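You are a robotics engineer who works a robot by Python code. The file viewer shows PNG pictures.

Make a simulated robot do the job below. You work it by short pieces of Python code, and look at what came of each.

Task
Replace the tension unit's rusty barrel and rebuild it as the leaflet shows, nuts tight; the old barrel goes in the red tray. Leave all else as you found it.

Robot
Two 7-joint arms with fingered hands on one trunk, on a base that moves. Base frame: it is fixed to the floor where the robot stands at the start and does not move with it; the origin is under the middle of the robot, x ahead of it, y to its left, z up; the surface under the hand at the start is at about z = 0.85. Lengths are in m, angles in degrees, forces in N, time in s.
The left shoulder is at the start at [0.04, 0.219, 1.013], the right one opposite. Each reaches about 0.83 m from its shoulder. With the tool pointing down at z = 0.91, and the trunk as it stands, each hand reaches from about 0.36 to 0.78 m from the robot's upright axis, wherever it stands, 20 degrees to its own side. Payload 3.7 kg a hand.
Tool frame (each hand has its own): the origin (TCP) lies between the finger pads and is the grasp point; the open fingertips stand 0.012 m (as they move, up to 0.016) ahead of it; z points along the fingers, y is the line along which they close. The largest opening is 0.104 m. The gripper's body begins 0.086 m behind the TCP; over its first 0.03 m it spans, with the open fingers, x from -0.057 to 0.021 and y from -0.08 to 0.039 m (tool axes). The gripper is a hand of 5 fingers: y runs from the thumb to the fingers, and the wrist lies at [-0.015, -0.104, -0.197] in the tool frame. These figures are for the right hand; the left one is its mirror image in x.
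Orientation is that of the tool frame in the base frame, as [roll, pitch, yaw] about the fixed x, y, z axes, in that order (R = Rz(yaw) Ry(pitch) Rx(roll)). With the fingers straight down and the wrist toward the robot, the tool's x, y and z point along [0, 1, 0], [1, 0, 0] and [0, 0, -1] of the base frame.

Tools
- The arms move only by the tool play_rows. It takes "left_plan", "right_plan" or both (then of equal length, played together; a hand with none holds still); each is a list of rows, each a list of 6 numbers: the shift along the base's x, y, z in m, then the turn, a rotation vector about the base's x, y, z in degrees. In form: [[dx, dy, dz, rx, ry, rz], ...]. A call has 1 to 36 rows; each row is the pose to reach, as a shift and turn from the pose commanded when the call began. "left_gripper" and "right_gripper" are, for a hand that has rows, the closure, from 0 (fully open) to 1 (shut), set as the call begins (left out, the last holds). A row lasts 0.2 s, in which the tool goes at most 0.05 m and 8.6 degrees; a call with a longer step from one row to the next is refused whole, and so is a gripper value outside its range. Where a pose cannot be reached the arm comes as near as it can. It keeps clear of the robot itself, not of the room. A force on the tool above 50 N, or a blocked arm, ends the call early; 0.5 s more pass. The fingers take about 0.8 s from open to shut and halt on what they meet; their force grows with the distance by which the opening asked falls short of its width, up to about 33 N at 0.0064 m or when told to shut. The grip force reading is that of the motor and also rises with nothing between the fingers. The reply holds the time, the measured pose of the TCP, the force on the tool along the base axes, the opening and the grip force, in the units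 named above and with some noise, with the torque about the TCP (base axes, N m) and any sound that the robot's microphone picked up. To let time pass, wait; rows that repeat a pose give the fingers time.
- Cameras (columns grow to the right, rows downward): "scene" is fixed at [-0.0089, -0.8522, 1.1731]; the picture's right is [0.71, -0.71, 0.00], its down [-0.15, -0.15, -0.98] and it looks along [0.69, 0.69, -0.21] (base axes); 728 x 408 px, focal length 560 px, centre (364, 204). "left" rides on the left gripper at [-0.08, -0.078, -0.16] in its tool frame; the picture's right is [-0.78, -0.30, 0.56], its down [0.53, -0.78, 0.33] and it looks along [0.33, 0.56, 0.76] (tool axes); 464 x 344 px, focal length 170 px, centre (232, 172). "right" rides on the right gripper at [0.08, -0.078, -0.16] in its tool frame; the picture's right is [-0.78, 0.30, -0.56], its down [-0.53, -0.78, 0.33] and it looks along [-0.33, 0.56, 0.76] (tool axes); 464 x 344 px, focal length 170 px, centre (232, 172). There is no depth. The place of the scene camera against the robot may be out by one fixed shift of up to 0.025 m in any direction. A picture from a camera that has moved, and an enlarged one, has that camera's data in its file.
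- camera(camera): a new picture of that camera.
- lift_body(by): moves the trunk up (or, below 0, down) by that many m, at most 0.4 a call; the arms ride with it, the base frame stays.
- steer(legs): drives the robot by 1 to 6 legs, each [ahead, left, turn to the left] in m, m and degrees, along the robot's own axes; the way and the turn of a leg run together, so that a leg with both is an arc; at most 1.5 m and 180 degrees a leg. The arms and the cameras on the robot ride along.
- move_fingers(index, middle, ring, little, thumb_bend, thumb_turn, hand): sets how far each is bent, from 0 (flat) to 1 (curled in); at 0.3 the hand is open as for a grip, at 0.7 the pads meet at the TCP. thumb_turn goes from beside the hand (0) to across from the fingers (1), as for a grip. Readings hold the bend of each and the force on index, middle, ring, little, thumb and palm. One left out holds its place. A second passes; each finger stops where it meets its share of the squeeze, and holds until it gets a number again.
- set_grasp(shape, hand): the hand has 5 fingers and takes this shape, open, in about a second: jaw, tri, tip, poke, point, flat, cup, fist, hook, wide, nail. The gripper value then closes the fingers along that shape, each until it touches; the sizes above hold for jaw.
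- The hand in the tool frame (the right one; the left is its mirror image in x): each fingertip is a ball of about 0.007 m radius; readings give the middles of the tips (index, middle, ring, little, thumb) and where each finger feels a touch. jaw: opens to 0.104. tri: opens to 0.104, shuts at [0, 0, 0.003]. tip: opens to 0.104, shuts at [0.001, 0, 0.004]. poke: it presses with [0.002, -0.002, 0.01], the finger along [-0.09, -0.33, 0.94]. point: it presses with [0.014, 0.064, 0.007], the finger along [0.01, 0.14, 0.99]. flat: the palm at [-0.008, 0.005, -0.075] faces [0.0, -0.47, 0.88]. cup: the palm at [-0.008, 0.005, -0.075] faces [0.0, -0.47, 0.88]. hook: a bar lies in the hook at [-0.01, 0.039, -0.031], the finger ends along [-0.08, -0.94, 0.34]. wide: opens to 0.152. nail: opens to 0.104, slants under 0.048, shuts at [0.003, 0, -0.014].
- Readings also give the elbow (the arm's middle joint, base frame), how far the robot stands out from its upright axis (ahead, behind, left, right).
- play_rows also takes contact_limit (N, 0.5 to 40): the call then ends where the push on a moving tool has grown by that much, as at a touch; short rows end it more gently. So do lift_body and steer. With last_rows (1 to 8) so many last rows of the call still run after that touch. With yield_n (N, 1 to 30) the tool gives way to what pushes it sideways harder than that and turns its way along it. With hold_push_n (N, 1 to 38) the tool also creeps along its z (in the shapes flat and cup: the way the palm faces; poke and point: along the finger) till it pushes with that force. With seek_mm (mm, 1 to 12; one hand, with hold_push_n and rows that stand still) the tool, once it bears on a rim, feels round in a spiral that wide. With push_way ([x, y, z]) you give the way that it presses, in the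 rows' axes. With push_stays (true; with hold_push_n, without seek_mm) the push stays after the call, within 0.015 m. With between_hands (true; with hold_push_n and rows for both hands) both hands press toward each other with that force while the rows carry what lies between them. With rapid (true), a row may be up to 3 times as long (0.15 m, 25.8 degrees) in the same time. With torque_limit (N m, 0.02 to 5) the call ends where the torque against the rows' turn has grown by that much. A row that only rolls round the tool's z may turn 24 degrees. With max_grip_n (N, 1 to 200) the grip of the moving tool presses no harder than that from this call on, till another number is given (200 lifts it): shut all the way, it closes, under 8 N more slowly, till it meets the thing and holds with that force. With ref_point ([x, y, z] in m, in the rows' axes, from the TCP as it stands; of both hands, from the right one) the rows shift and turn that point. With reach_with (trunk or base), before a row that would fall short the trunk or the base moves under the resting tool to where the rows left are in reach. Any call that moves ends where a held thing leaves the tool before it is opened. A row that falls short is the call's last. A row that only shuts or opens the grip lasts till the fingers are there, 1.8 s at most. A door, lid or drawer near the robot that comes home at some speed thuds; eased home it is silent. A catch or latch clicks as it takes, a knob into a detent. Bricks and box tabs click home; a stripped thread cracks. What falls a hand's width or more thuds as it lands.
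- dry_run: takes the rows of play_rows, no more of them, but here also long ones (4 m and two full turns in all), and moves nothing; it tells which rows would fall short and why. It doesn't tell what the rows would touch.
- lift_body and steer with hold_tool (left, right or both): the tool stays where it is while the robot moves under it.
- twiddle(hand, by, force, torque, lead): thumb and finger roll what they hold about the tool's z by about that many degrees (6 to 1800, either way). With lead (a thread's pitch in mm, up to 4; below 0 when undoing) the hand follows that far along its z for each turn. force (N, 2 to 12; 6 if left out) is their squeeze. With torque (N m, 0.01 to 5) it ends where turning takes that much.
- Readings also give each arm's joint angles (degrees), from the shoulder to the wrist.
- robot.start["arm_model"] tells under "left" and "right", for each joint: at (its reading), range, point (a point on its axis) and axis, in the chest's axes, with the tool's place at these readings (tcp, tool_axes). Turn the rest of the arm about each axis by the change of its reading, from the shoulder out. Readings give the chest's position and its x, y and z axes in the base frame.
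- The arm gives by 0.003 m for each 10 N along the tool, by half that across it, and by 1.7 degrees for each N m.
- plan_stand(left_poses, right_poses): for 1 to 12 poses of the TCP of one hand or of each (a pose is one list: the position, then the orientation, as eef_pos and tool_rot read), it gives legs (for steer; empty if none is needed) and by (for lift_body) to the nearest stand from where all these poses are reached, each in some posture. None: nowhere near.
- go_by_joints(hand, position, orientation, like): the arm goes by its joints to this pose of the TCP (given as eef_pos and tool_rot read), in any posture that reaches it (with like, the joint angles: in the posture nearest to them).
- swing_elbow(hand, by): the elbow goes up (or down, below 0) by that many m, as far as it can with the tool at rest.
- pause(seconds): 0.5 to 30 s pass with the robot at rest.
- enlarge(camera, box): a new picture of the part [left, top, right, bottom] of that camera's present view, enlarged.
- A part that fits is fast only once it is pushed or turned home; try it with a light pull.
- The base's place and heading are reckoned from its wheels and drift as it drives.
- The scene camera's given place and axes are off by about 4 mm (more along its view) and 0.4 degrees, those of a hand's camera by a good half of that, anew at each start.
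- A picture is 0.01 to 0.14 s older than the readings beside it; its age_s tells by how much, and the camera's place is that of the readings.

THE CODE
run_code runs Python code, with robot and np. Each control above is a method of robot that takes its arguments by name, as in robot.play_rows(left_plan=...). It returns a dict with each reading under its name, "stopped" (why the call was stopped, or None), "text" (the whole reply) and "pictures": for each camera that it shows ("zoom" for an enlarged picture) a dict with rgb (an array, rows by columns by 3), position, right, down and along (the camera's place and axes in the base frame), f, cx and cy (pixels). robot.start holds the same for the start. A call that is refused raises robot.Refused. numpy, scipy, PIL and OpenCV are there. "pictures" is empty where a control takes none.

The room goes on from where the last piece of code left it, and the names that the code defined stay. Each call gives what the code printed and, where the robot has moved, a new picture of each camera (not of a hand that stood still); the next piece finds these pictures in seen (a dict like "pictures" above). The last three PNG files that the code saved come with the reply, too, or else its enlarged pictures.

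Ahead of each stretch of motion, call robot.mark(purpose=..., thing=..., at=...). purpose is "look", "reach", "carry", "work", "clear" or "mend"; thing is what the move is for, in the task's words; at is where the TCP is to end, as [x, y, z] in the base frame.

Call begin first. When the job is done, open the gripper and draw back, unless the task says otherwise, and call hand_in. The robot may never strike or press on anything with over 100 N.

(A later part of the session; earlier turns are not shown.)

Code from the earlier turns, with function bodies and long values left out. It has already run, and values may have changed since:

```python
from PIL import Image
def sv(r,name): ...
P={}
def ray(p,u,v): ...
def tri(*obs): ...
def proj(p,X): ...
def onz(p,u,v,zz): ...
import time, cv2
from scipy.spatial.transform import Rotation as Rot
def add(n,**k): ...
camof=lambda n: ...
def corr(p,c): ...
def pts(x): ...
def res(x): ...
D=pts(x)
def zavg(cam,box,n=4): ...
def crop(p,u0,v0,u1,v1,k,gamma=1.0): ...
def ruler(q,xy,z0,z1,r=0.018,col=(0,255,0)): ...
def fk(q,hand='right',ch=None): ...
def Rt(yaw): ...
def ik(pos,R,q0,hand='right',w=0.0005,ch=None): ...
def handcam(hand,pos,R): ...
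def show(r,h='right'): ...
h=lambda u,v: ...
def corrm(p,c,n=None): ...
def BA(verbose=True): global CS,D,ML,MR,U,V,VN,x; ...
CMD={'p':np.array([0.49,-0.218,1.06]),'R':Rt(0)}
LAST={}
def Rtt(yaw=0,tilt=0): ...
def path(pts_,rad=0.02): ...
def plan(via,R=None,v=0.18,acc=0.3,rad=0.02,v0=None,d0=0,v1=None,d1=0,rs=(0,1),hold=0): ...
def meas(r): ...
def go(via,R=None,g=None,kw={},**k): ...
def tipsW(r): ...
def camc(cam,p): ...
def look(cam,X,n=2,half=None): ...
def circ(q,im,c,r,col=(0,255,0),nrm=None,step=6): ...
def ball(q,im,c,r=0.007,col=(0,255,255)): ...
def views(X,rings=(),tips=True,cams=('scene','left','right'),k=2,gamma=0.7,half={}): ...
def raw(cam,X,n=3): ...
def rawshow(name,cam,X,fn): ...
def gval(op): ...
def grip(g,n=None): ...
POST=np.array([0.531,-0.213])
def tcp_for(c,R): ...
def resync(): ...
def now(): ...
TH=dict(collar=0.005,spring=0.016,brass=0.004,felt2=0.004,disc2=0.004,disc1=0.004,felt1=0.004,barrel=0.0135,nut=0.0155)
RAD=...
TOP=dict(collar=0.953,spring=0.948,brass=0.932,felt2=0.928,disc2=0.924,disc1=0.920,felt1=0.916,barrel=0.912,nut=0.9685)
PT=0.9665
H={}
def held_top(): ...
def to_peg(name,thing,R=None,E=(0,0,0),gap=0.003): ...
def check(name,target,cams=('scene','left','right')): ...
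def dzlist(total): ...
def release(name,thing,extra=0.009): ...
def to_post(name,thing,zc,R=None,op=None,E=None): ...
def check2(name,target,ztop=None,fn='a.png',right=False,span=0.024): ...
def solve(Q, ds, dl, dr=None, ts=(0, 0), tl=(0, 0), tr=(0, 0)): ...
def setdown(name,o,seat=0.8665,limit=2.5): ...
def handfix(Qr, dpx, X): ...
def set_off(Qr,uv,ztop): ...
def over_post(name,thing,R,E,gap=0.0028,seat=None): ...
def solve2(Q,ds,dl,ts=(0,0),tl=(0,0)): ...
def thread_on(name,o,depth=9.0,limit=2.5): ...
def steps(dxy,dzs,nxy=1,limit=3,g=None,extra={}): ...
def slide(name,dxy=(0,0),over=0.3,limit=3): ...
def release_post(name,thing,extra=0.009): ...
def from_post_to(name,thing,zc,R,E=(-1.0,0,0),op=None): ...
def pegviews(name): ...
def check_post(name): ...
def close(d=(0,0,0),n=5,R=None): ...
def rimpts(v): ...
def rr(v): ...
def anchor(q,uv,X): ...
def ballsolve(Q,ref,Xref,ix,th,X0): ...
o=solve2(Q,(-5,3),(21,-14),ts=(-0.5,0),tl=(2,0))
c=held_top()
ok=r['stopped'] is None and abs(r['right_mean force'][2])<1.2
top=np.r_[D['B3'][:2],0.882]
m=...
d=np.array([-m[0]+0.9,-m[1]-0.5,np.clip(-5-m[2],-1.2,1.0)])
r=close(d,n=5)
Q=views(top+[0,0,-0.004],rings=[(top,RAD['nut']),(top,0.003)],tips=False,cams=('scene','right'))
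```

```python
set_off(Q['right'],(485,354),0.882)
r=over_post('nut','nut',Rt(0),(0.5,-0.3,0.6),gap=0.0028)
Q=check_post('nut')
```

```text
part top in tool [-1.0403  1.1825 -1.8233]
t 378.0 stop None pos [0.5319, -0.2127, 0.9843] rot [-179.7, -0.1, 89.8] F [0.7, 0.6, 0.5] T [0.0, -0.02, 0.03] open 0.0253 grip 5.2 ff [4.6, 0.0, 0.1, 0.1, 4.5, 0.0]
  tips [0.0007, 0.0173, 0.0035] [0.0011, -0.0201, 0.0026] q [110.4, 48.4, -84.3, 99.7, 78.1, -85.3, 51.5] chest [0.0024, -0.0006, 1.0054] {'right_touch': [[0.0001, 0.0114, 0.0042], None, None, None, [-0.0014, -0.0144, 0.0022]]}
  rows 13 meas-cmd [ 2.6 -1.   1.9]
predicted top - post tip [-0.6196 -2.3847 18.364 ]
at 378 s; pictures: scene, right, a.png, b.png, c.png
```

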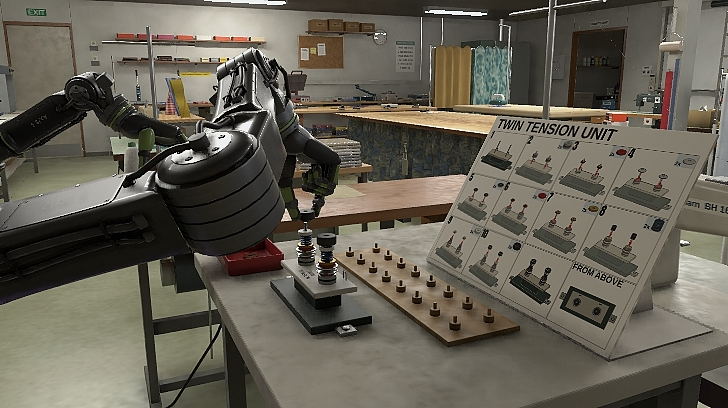

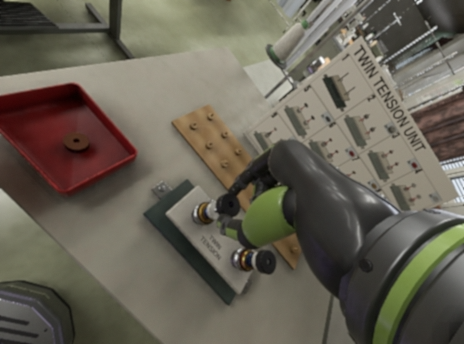

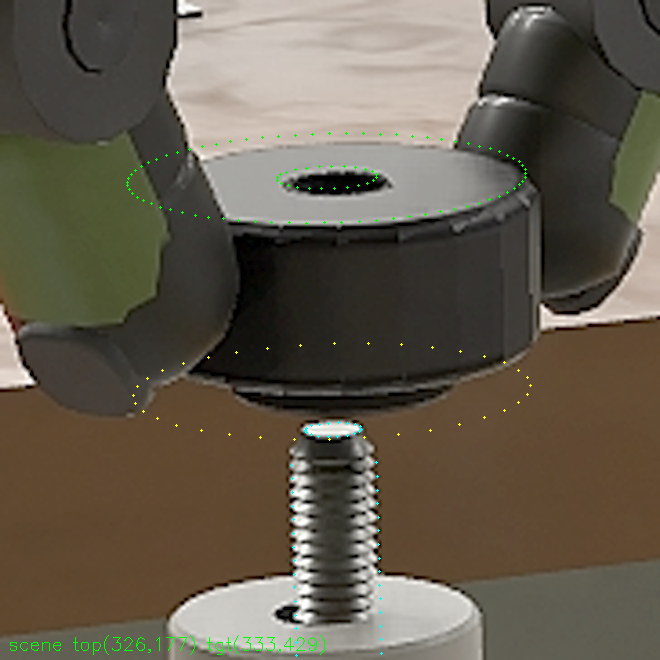

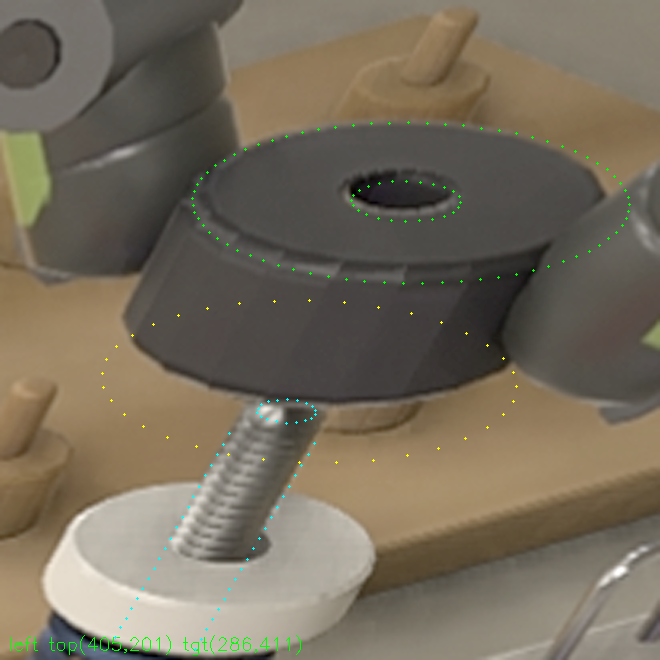

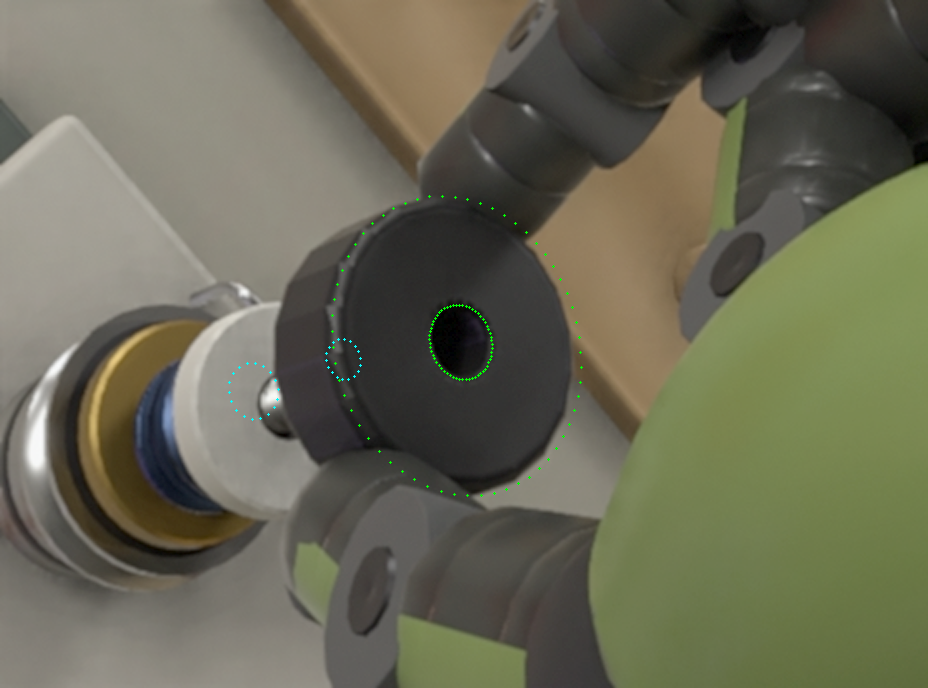

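```python
o=solve2(Q,(11,6),(-4,-8),ts=(-0.5,0),tl=(3,0))
gap=(H['top'][2]-TH['nut']-PT)*1000;print('gap',gap)
r=steps((-o[0],-o[1]),[(gap-0.5)/2]*2+[1,1,1,1.5,1.5,1.5,1,1,0.7,0.7,0.6,0,0],nxy=1,limit=2.5)
print(r['text'][-300:]);print(held_top())
Q=check_post('nut')
```

```text
offset mm [ 0.8423 -0.2259 -0.5376]
gap 2.32641910949416
t 381.3 stop stopped in row 14 (right hand): the force on the tool changed by as much as was asked; the commanded pose now lies on the row's line, as far along as the tool got pos [0.5307, -0.2112, 0.9719] rot [-179.8, -0.1, 89.8] F [0.5, -0.2, 1.2] T [-0.02, -0.02, 0.01] open 0.0243 grip 5.0 ff [4.4, 0.0, 0.0, 0.0, 4.0, 0.1]
  tips [0.0007, 0.0173, 0.0035] [0.0011, -0.0201, 0.0026] q [109.1, 49.0, -84.5, 101.2, 77.0, -84.4, 52.4] chest [0.0022, -0.0007, 1.0054] {'right_touch': [[0.001, 0.0122, 0.0042], None, None, None, [0.0003, -0.0139, 0.0021]]}
  moved [ -1.2   1.5 -12.4] asked [ -0.8   0.2 -13.3] None
21, 0.546, 0.514]
chest position: [0.0022, -0.0007, 1.0054]
chest axes: [[1.0, 0.0, -0.0015], [0.0, 1.0, 0.0001], [0.0015, -0.0001, 1.0]]
stopped in row 14 (right hand): the force on the tool changed by as much as was asked; the commanded pose now lies on the row's line, as far along as the tool got
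[ 0.5303 -0.2134  0.9733]
predicted top - post tip [-0.71   -0.3731  6.8445]
at 381 s; pictures: scene, right, a.png, b.png, c.png
```

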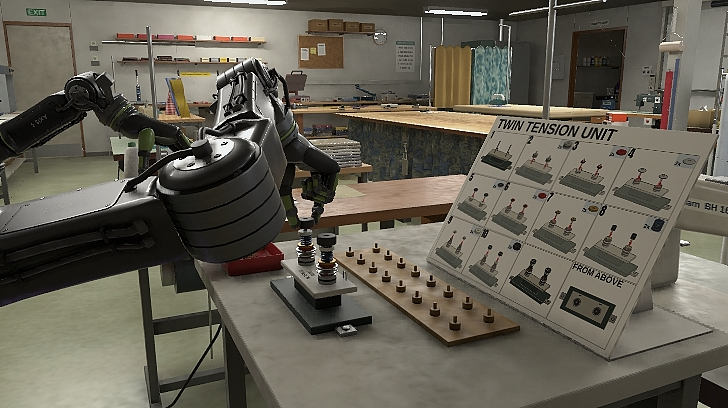

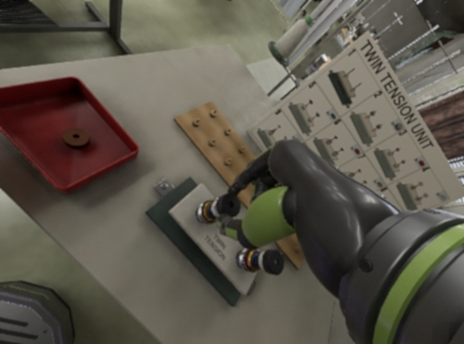

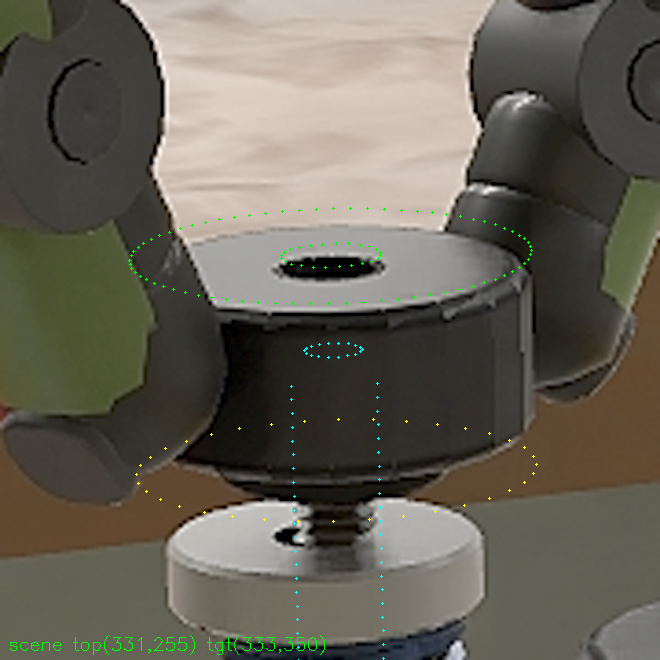

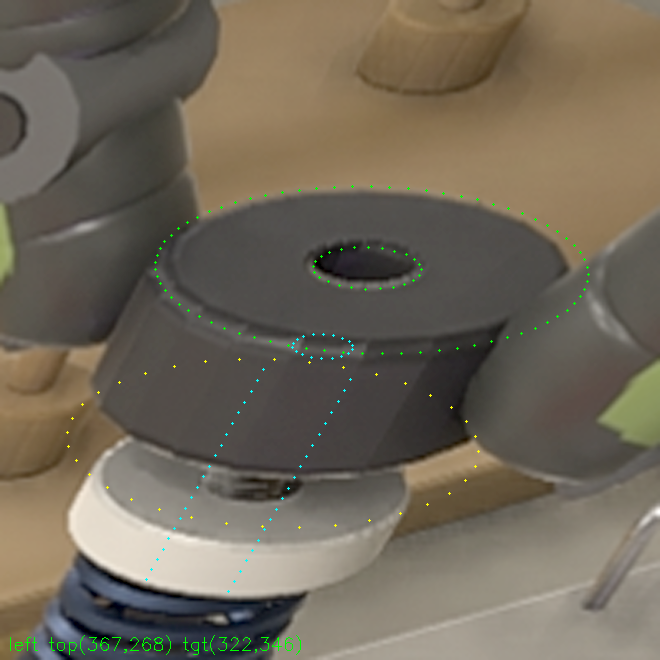

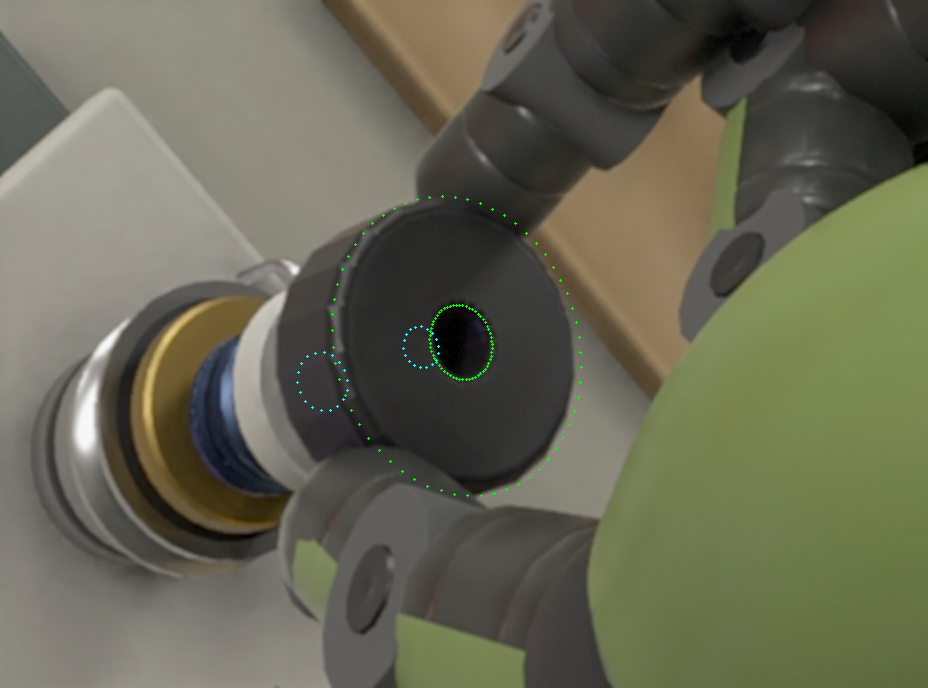

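```python
import linecache
robot.mark(purpose='work',thing='nut',at=[0.5305,-0.2125,0.9675])
r=robot.twiddle(hand='right',by=1800,force=8,lead=1.0,torque=0.15);LAST['r']=r;show(r);print(r['text'][-420:]);resync()
Q=views(np.r_[POST,0.96],rings=[(np.r_[POST,TOP['nut']],0.014),(np.r_[POST,TOP['nut']],0.0035)],tips=False,cams=('scene','left'))
```

```text
t 444.9 stop the twist at the wrist rose to the torque asked for pos [0.5307, -0.2111, 0.9684] rot [-179.8, -0.4, 88.5] F [0.3, -1.3, -0.2] T [0.01, 0.03, 0.03] open 0.0444 grip 0.0 ff [0.0, 0.0, 0.0, 0.1, 0.1, 0.0]
  tips [0.0007, 0.0291, 0.0033] [-0.0007, -0.0305, 0.0026] q [108.0, 48.7, -83.6, 101.5, 75.8, -85.3, 54.2] chest [0.0023, -0.0005, 1.0054] {}
 -83.6, 101.5, 75.8, -85.3, 54.2]
right_elbow: [0.2519, -0.4412, 1.0767]
trunk travel left (down, up): [-0.243, 0.229]
robot x, y, heading: [-0.0008, 0.0012, -0.2]
stands out: [0.583, 0.421, 0.546, 0.513]
chest position: [0.0023, -0.0005, 1.0054]
chest axes: [[1.0, 0.0, -0.0016], [0.0, 1.0, -0.0001], [0.0016, 0.0001, 1.0]]
fingers rolled: 1156.0
strokes: 27
stopped: the twist at the wrist rose to the torque asked for
at 445 s; pictures: scene, right, a.png, b.png
```

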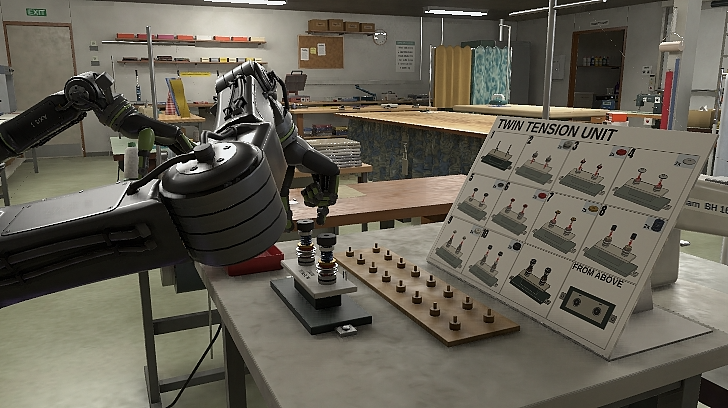

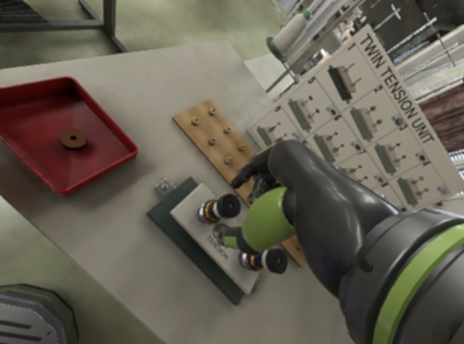

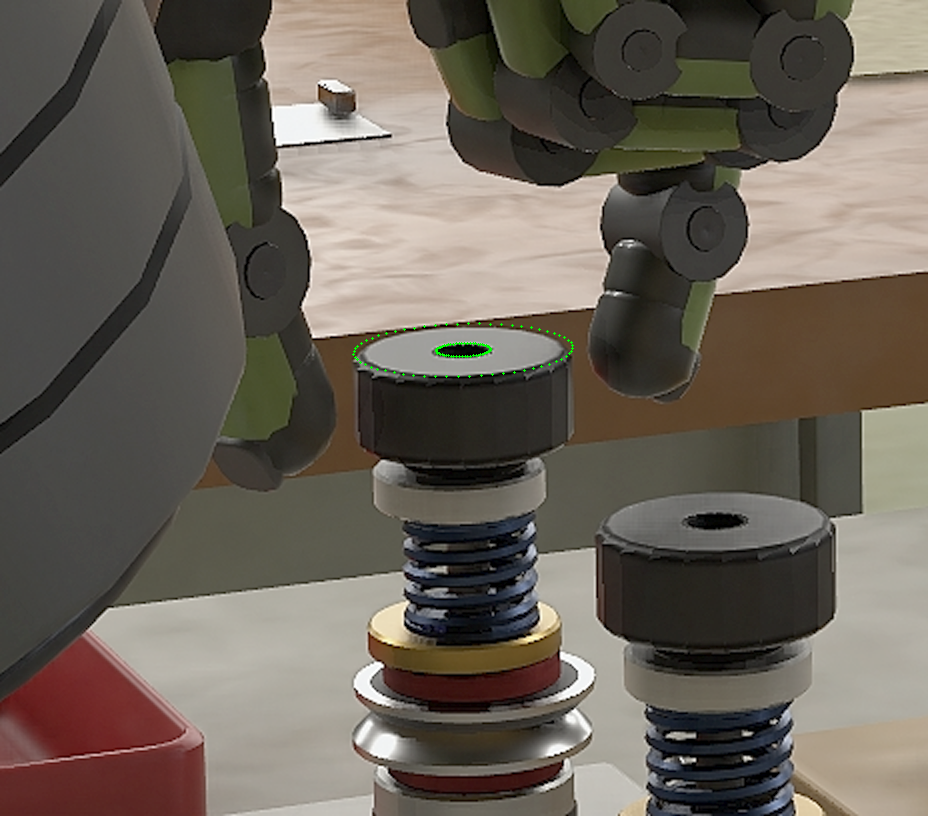

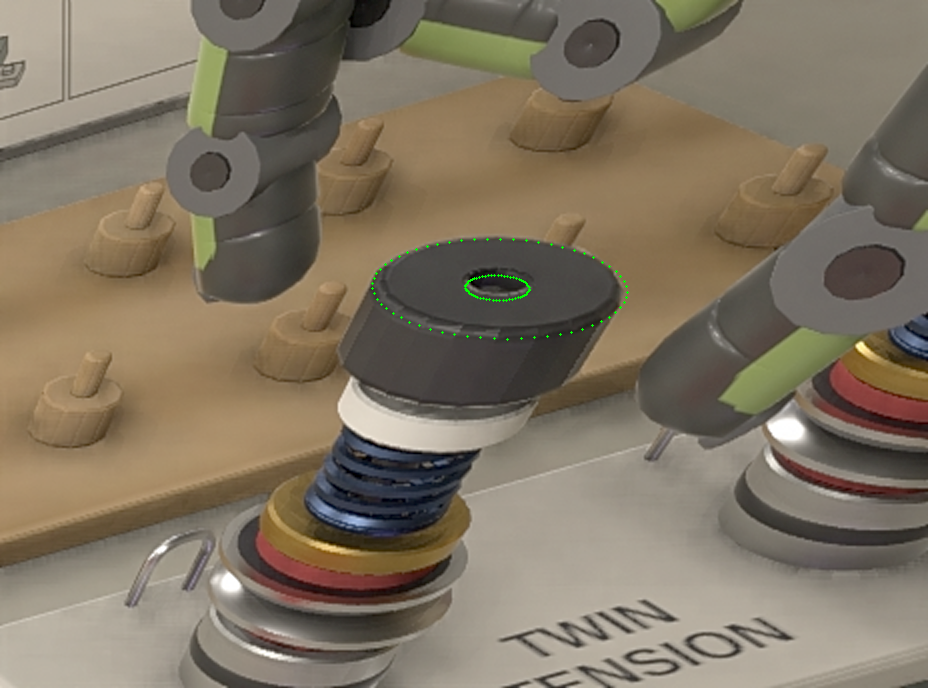

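```python
ims=[]
for X in (np.r_[POST,0.957],np.r_[0.500,-0.2975,0.957]):
    p=look('scene',X,n=6);u,v=proj(p,X);dist=np.linalg.norm(X-p['position']);hw=int(p['f']*0.02/dist)
    q=crop(p,int(u-hw),int(v-hw),int(u+hw),int(v+hw),600/(2*hw),0.5);im=q['rgb'].copy()
    for z,rr in((0.9685,0.0035),(0.9685,0.0135),(0.953,0.011)):circ(q,im,np.r_[X[:2],z],rr,step=10)
    ims.append(im[:598,:598])
Image.fromarray(np.hstack(ims)).save('a.png')
s0=robot.start['pictures']['scene']['rgb'];s1=np.mean([robot.camera(camera='scene')['pictures']['scene']['rgb'].astype(float) for i in range(4)],0).astype(np.uint8)
f=lambda s:cv2.resize(s[212:292,288:346],None,fx=9,fy=9,interpolation=cv2.INTER_CUBIC)
Image.fromarray(np.hstack([f(s0),f(s1)])).save('b.png')
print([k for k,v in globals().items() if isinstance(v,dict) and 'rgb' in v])
```

```text
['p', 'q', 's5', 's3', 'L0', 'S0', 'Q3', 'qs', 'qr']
at 445 s; pictures: a.png, b.png
```

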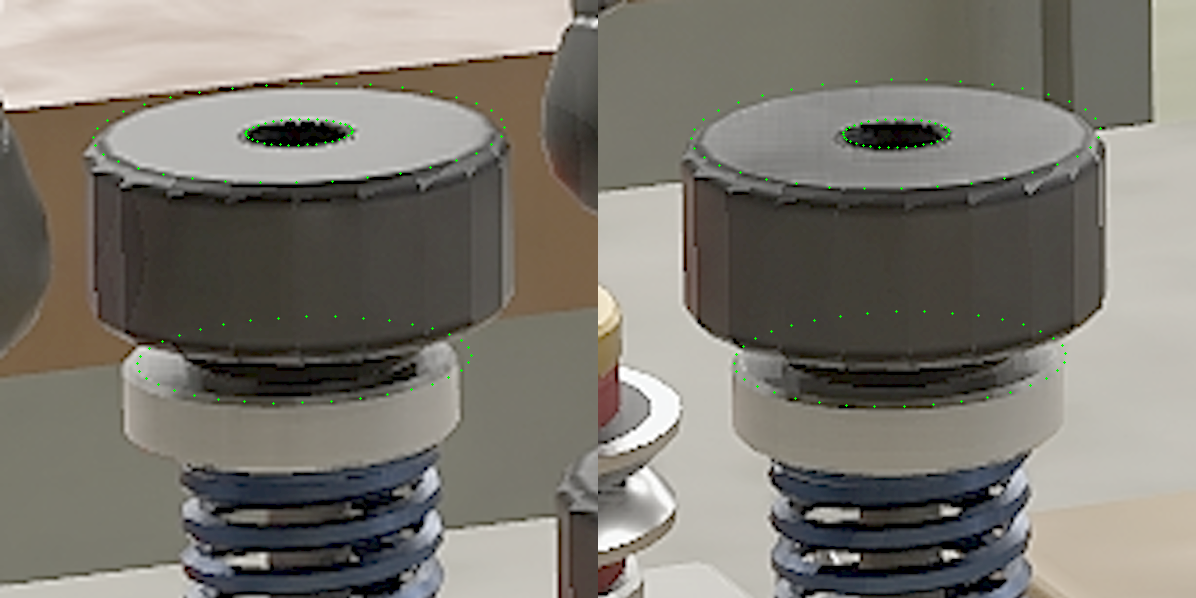

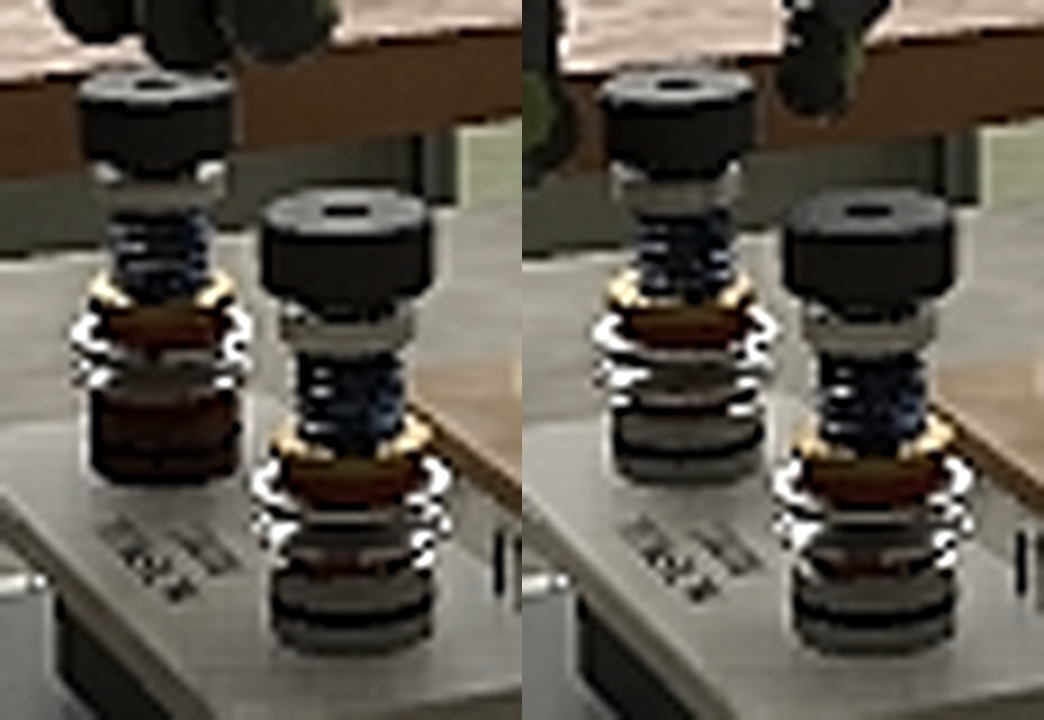

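```python
def walk(name,v,depth=0):
    if isinstance(v,dict):
        if 'rgb' in v and 'f' in v:
            pos=np.round(v['position'],3)
            try: uv=np.round(proj(v,np.r_[POST,0.9685]))
            except Exception as e: uv=None
            print(name,v['rgb'].shape,'f',round(v['f']),pos,uv)
        elif depth<3:
            for k,w in v.items(): walk(name+'.'+str(k),w,depth+1)
    elif isinstance(v,(list,tuple)) and depth<2 and len(v)<20:
        for i,w in enumerate(v): walk(name+'[%d]'%i,w,depth+1)
for k,v in list(globals().items()):
    if not k.startswith('_'): walk(k,v)
import os;print(sorted(os.listdir('.')))
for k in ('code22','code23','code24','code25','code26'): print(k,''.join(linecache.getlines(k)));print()
```

```text
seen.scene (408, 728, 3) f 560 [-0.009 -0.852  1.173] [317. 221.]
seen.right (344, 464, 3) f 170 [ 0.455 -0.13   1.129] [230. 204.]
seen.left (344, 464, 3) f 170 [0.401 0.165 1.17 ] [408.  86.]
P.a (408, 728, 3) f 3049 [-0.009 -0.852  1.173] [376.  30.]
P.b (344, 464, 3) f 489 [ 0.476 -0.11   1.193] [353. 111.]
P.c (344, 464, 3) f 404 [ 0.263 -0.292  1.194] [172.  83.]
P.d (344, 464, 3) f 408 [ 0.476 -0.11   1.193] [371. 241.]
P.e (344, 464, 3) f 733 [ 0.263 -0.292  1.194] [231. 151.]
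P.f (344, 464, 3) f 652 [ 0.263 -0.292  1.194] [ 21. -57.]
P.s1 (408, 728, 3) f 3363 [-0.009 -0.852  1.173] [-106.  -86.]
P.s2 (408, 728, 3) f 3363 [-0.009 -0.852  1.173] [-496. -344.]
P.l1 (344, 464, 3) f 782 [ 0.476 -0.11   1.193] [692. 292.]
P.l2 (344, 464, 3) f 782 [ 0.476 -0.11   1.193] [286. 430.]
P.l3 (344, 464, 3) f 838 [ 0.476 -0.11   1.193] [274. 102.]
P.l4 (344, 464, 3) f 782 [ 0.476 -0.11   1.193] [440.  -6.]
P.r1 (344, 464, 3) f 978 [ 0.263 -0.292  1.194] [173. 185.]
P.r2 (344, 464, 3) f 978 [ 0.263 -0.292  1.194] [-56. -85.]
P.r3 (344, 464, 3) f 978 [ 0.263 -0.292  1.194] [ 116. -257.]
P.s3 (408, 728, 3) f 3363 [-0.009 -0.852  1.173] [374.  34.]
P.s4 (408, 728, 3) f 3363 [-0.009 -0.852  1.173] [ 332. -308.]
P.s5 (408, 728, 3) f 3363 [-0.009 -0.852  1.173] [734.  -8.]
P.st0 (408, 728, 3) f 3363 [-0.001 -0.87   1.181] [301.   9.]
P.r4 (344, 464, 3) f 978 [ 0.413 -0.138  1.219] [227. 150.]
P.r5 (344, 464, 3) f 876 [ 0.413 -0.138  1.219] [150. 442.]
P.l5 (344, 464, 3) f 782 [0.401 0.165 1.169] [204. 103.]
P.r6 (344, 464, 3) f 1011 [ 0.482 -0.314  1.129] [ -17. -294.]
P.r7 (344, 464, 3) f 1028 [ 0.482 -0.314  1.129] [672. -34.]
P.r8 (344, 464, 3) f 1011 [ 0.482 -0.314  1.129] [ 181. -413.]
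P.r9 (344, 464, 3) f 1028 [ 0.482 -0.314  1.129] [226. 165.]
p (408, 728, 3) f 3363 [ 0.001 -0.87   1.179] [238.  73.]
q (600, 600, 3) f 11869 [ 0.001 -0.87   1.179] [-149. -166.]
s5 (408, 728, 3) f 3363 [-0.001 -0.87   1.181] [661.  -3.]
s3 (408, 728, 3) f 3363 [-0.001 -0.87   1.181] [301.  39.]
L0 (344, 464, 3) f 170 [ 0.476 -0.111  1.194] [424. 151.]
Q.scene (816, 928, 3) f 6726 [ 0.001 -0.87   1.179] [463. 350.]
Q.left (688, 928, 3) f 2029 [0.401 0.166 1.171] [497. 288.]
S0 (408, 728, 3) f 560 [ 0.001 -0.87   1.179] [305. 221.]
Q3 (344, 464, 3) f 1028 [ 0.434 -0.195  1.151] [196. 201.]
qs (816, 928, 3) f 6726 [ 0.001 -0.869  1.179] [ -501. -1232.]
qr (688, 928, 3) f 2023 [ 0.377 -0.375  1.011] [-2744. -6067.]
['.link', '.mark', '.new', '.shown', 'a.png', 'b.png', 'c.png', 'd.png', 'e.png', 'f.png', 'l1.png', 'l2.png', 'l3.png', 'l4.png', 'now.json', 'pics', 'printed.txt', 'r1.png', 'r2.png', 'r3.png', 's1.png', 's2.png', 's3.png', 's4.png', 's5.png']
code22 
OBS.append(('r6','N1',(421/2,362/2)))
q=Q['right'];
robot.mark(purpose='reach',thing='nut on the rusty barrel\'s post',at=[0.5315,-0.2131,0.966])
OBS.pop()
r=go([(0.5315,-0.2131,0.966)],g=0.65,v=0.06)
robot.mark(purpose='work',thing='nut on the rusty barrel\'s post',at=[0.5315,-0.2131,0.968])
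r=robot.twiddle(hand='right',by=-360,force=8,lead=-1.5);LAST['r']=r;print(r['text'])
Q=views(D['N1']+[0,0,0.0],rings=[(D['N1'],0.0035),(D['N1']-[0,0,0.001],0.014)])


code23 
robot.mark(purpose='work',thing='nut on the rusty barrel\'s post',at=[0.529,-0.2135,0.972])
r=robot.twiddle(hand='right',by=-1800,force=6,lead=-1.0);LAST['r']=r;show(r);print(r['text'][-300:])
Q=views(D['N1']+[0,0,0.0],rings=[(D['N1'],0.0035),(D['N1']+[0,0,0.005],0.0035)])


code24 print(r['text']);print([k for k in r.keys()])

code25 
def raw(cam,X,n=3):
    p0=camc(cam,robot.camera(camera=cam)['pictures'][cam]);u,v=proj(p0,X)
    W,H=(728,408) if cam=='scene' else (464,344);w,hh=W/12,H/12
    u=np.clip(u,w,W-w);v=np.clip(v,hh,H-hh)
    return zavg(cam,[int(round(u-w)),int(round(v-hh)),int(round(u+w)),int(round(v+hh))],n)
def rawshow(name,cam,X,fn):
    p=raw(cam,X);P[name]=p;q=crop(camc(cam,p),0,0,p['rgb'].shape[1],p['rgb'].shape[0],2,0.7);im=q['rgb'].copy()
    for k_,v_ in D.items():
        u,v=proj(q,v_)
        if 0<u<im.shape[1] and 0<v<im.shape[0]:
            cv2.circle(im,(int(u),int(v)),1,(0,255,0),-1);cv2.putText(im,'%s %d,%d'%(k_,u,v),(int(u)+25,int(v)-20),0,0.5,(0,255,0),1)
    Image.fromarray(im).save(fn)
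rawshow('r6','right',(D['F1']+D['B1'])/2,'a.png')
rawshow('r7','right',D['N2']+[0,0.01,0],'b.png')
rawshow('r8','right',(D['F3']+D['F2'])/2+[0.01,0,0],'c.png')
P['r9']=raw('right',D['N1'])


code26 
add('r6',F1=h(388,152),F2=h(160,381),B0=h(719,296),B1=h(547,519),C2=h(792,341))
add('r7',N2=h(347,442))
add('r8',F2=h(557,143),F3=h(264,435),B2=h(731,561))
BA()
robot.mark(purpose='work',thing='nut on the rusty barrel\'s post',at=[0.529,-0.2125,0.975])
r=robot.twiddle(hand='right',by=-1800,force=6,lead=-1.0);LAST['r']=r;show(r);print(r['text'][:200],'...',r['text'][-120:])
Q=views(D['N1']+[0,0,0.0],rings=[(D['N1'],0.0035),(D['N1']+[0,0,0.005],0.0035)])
at 445 s; pictures: none, as the robot has not moved
```

```python
def same_view(p0,n=8):
    k=p0['f']/560;l=364-p0['cx']/k;t=204-p0['cy']/k
    box=[int(round(l)),int(round(t)),int(round(l+728/k)),int(round(t+408/k))];print(box,k)
    return zavg('scene',box,n)
out=[]
for nm in ('s3','a'):
    p0=P[nm];p1=same_view(p0);print(p0['cx'],p1['cx'],p0['cy'],p1['cy'])
    u,v=proj(camc('scene',p0),np.r_[POST,0.9685]);u=int(u);v=int(v);v0=max(0,v-25)
    g=lambda p:(255*(cv2.resize(p['rgb'][v0:v0+130,u-65:u+65],None,fx=4.5,fy=4.5,interpolation=cv2.INTER_CUBIC)/255.)**0.5).astype(np.uint8)
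    out.append(np.hstack([g(p0),g(p1)]))
    def reg(y0,y1,x0,x1):
        a=cv2.cvtColor(p0['rgb'][y0:y1,x0:x1],cv2.COLOR_RGB2GRAY).astype(np.float32);b=cv2.cvtColor(p1['rgb'][y0:y1,x0:x1],cv2.COLOR_RGB2GRAY).astype(np.float32)
        W=np.eye(2,3,dtype=np.float32);cc,W=cv2.findTransformECC(a,b,W,cv2.MOTION_TRANSLATION);return round(cc,3),W[:,2]
    try:
        print(nm,'far nut',reg(max(0,v-8),v+58,u-60,u+60),'px/mm',p0['f']/0.87/1000)
        u2,v2=proj(camc('scene',p0),[0.5,-0.2975,0.9685]);u2=int(u2);v2=int(v2)
        print('near nut',reg(v2-18,v2+62,u2-62,u2+62))
    except Exception as e: print(e)
Image.fromarray(out[0]).save('a.png');Image.fromarray(out[1]).save('b.png')
```

```text
[255, 215, 376, 283] 6.005178571428572
655.0 655.0 -66.0 -66.0
s3 far nut (0.927, array([-0.3582,  0.1764], dtype=float32)) px/mm 3.865402298850575
near nut (0.958, array([-0.0227, -0.2376], dtype=float32))
[248, 215, 382, 290] 5.444642857142857
630.6 630.2 -59.8 -59.5
a far nut (0.918, array([-0.5096,  0.3436], dtype=float32)) px/mm 3.504597701149425
near nut (0.962, array([-0.0769, -0.0666], dtype=float32))
at 445 s; pictures: a.png, b.png
```

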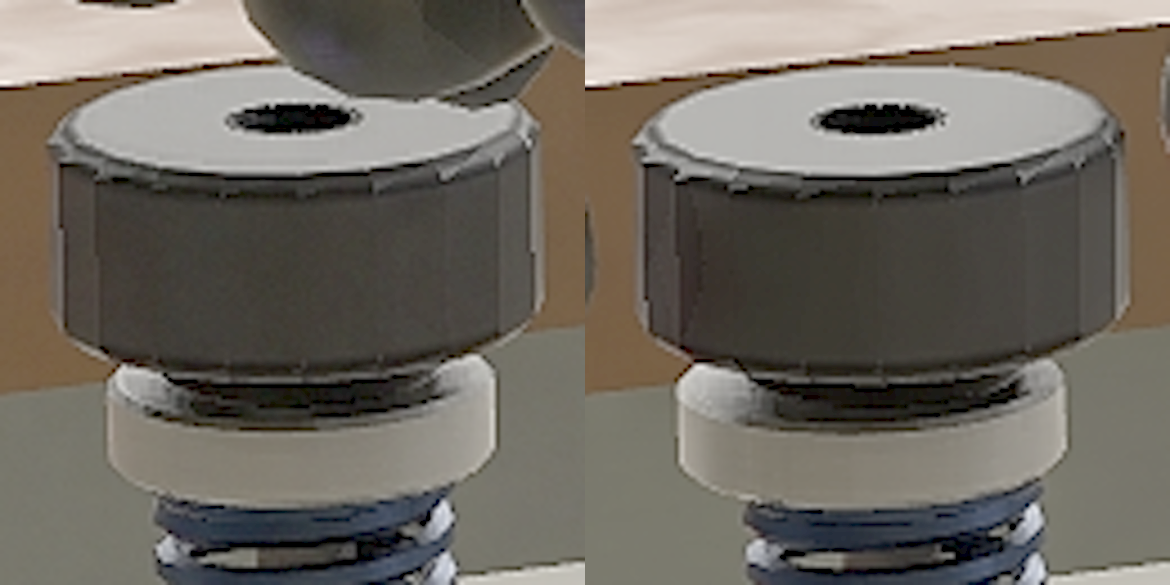

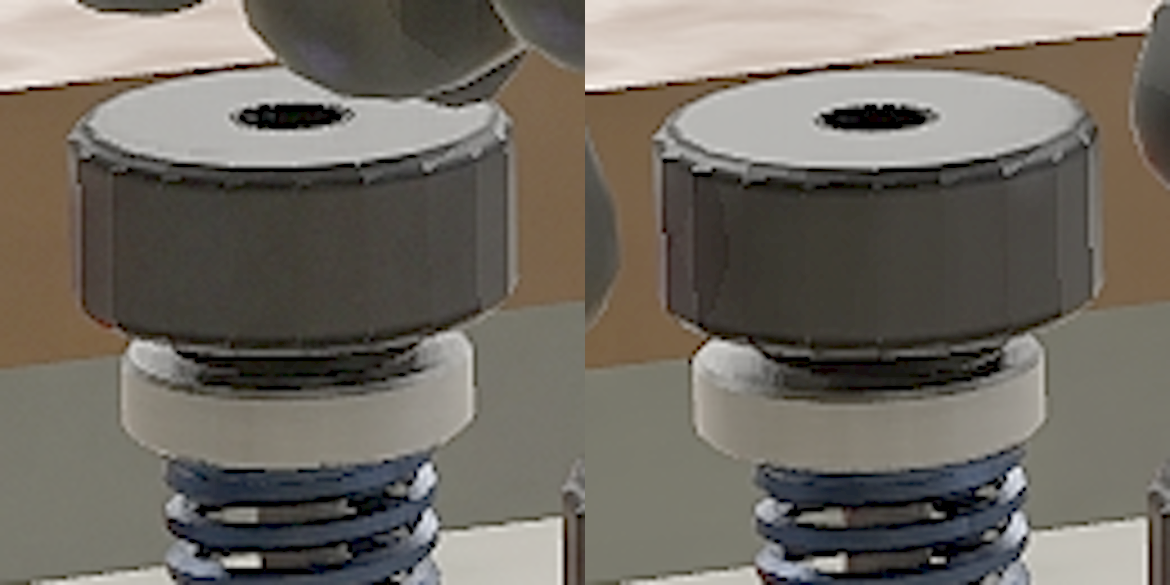

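```python
p0=CMD['p'].copy();t=np.array([0.485,-0.225,1.07]);Rf=Rtt(0,12)@Rot.from_euler('x',-10,degrees=True).as_matrix()
via=[np.r_[p0[:2],1.025],t]
rows=plan(via,Rf,rad=0.025,v=0.15,v0=0.05,d0=0.008,rs=(0.3,1))
dr=robot.dry_run(right_plan=rows);print(dr['text'][:500])
if 'short' not in dr['text'] or 'no row' in dr['text'].lower() or 'none' in dr['text'].lower():
    robot.mark(purpose='clear',thing='nut',at=t.tolist())
    r=go(via,Rf,g=0.0,rad=0.025,v=0.15,v0=0.05,d0=0.008,rs=(0.3,1))
    Q=views(np.array([0.517,-0.25,0.932]),tips=False,cams=('scene','left'),half={'left':58})
```

```text
every row is in reach
right fingertips at the last pose, as now bent (base frame): [[0.514, -0.225, 1.07], [0.473, -0.243, 1.112], [0.468, -0.261, 1.117], [0.466, -0.273, 1.12], [0.455, -0.224, 1.061]]
t 446.8 stop None pos [0.4852, -0.2252, 1.0705] rot [169.9, -11.9, 90.0] F [0.1, -0.8, 0.7] T [0.02, 0.01, -0.02] open 0.1036 grip 0.2 ff [0.1, 0.0, 0.0, 0.0, 0.1, 0.0]
  tips [0.0001, 0.057, 0.0018] [-0.0007, -0.0588, 0.0024] q [114.6, 58.9, -73.8, 108.7, 83.0, -84.1, 56.6] chest [0.0019, -0.0007, 1.0072] {}
  rows 7 meas-cmd [ 0.2 -0.2  0.5]
at 447 s; pictures: scene, right, a.png, b.png
```

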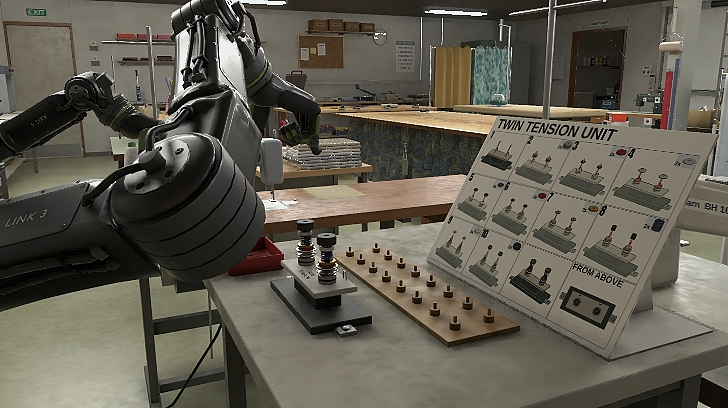

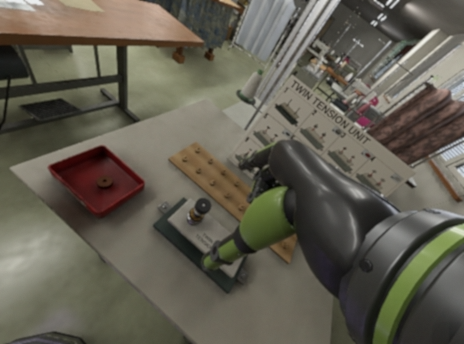

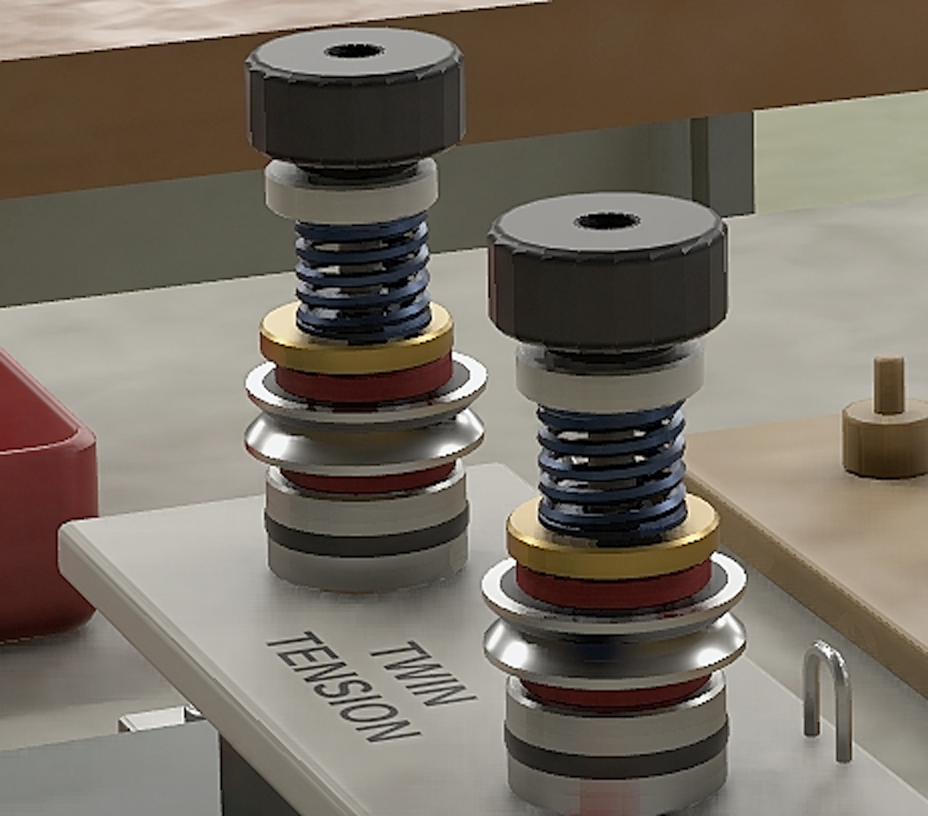

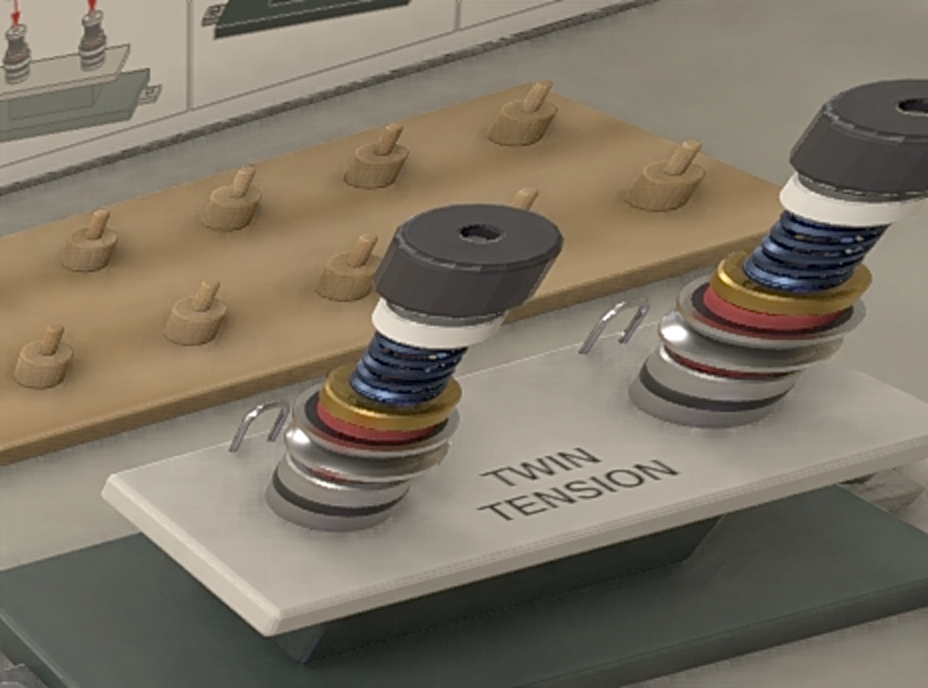

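```python
p=zavg('scene',[425,105,715,365],4);Image.fromarray(cv2.resize(p['rgb'],None,fx=2.2,fy=2.2,interpolation=cv2.INTER_CUBIC)).save('a.png')
p=zavg('right',[35,130,175,235],3);Image.fromarray(cv2.resize(p['rgb'],None,fx=1.5,fy=1.5,interpolation=cv2.INTER_CUBIC)).save('b.png')
s0=robot.start['pictures']['scene']['rgb'];s1=robot.camera(camera='scene')['pictures']['scene']['rgb']
f=lambda s:cv2.resize(s[200:380,200:720],None,fx=2,fy=2,interpolation=cv2.INTER_CUBIC)
Image.fromarray(np.vstack([f(s0),f(s1)])).save('c.png')
```

```text
at 447 s; pictures: a.png, b.png, c.png
```

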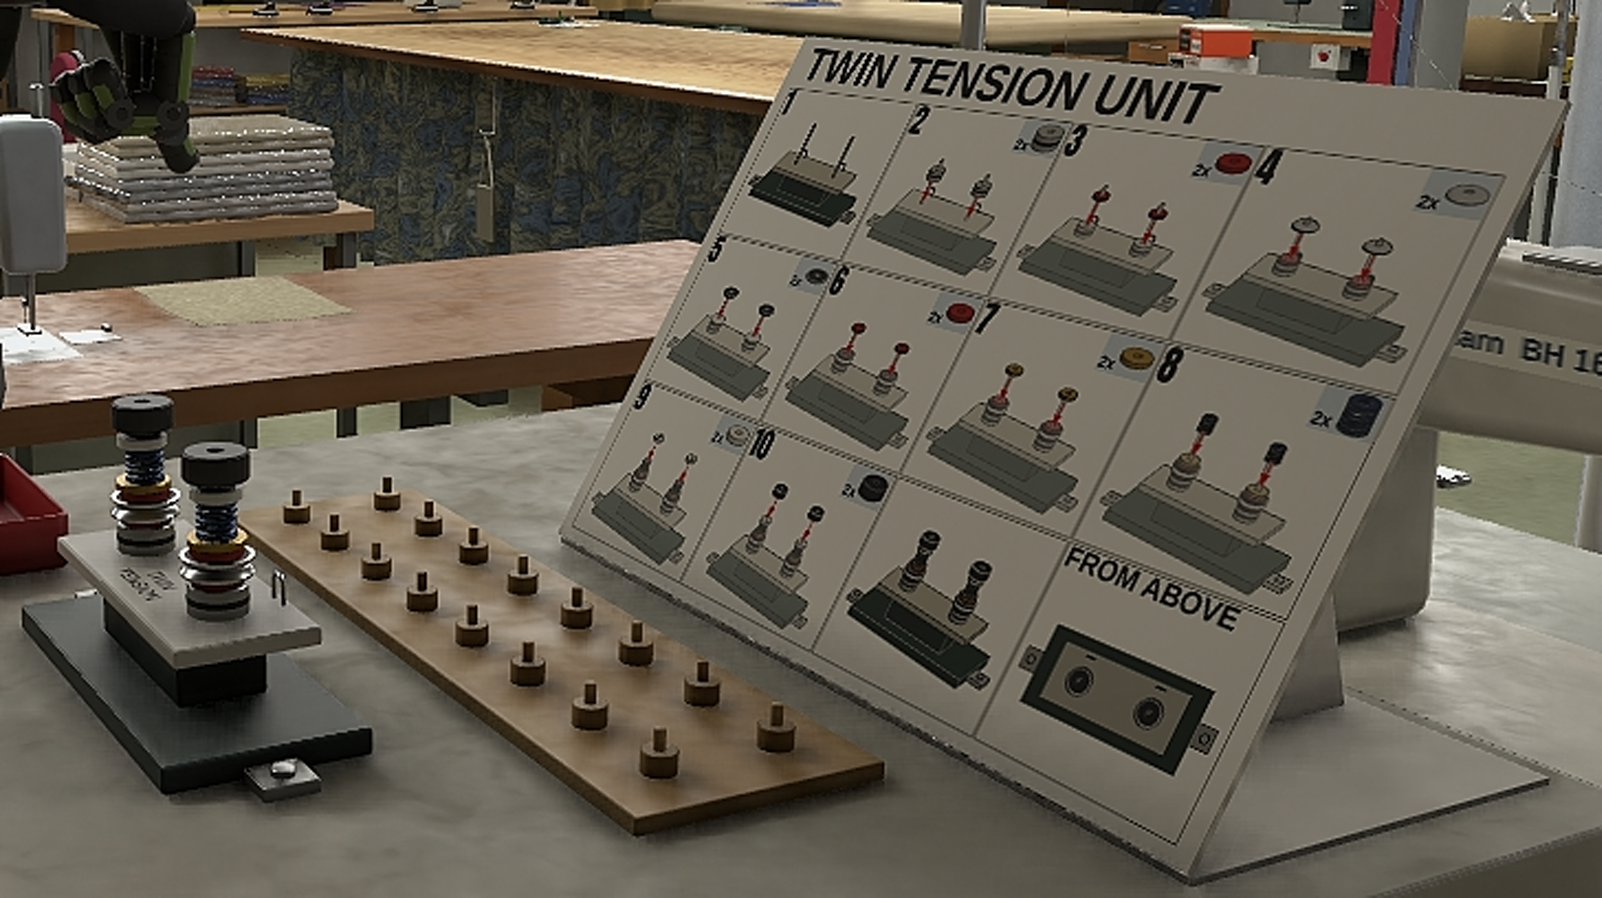

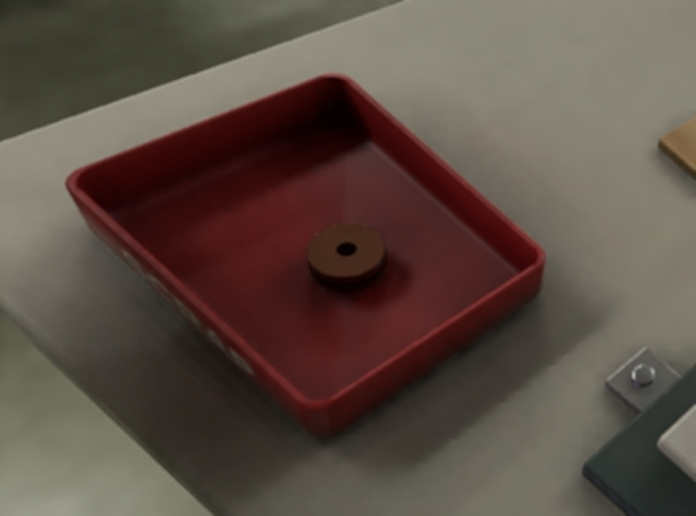

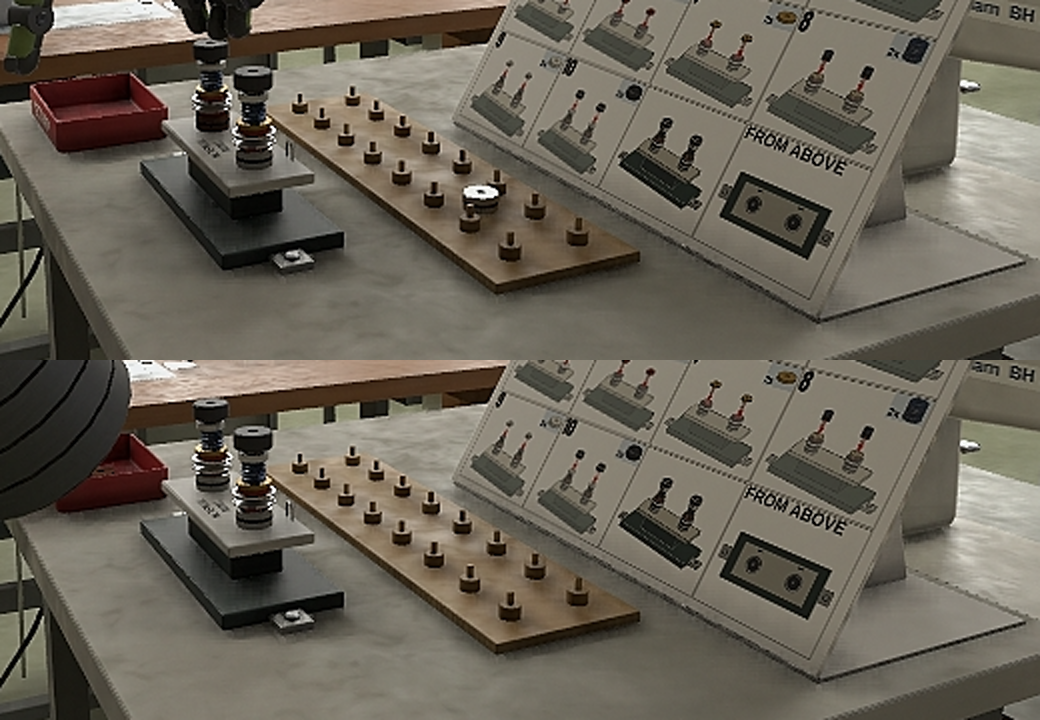

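Request:
hand_in()

```text
Handed in.
```

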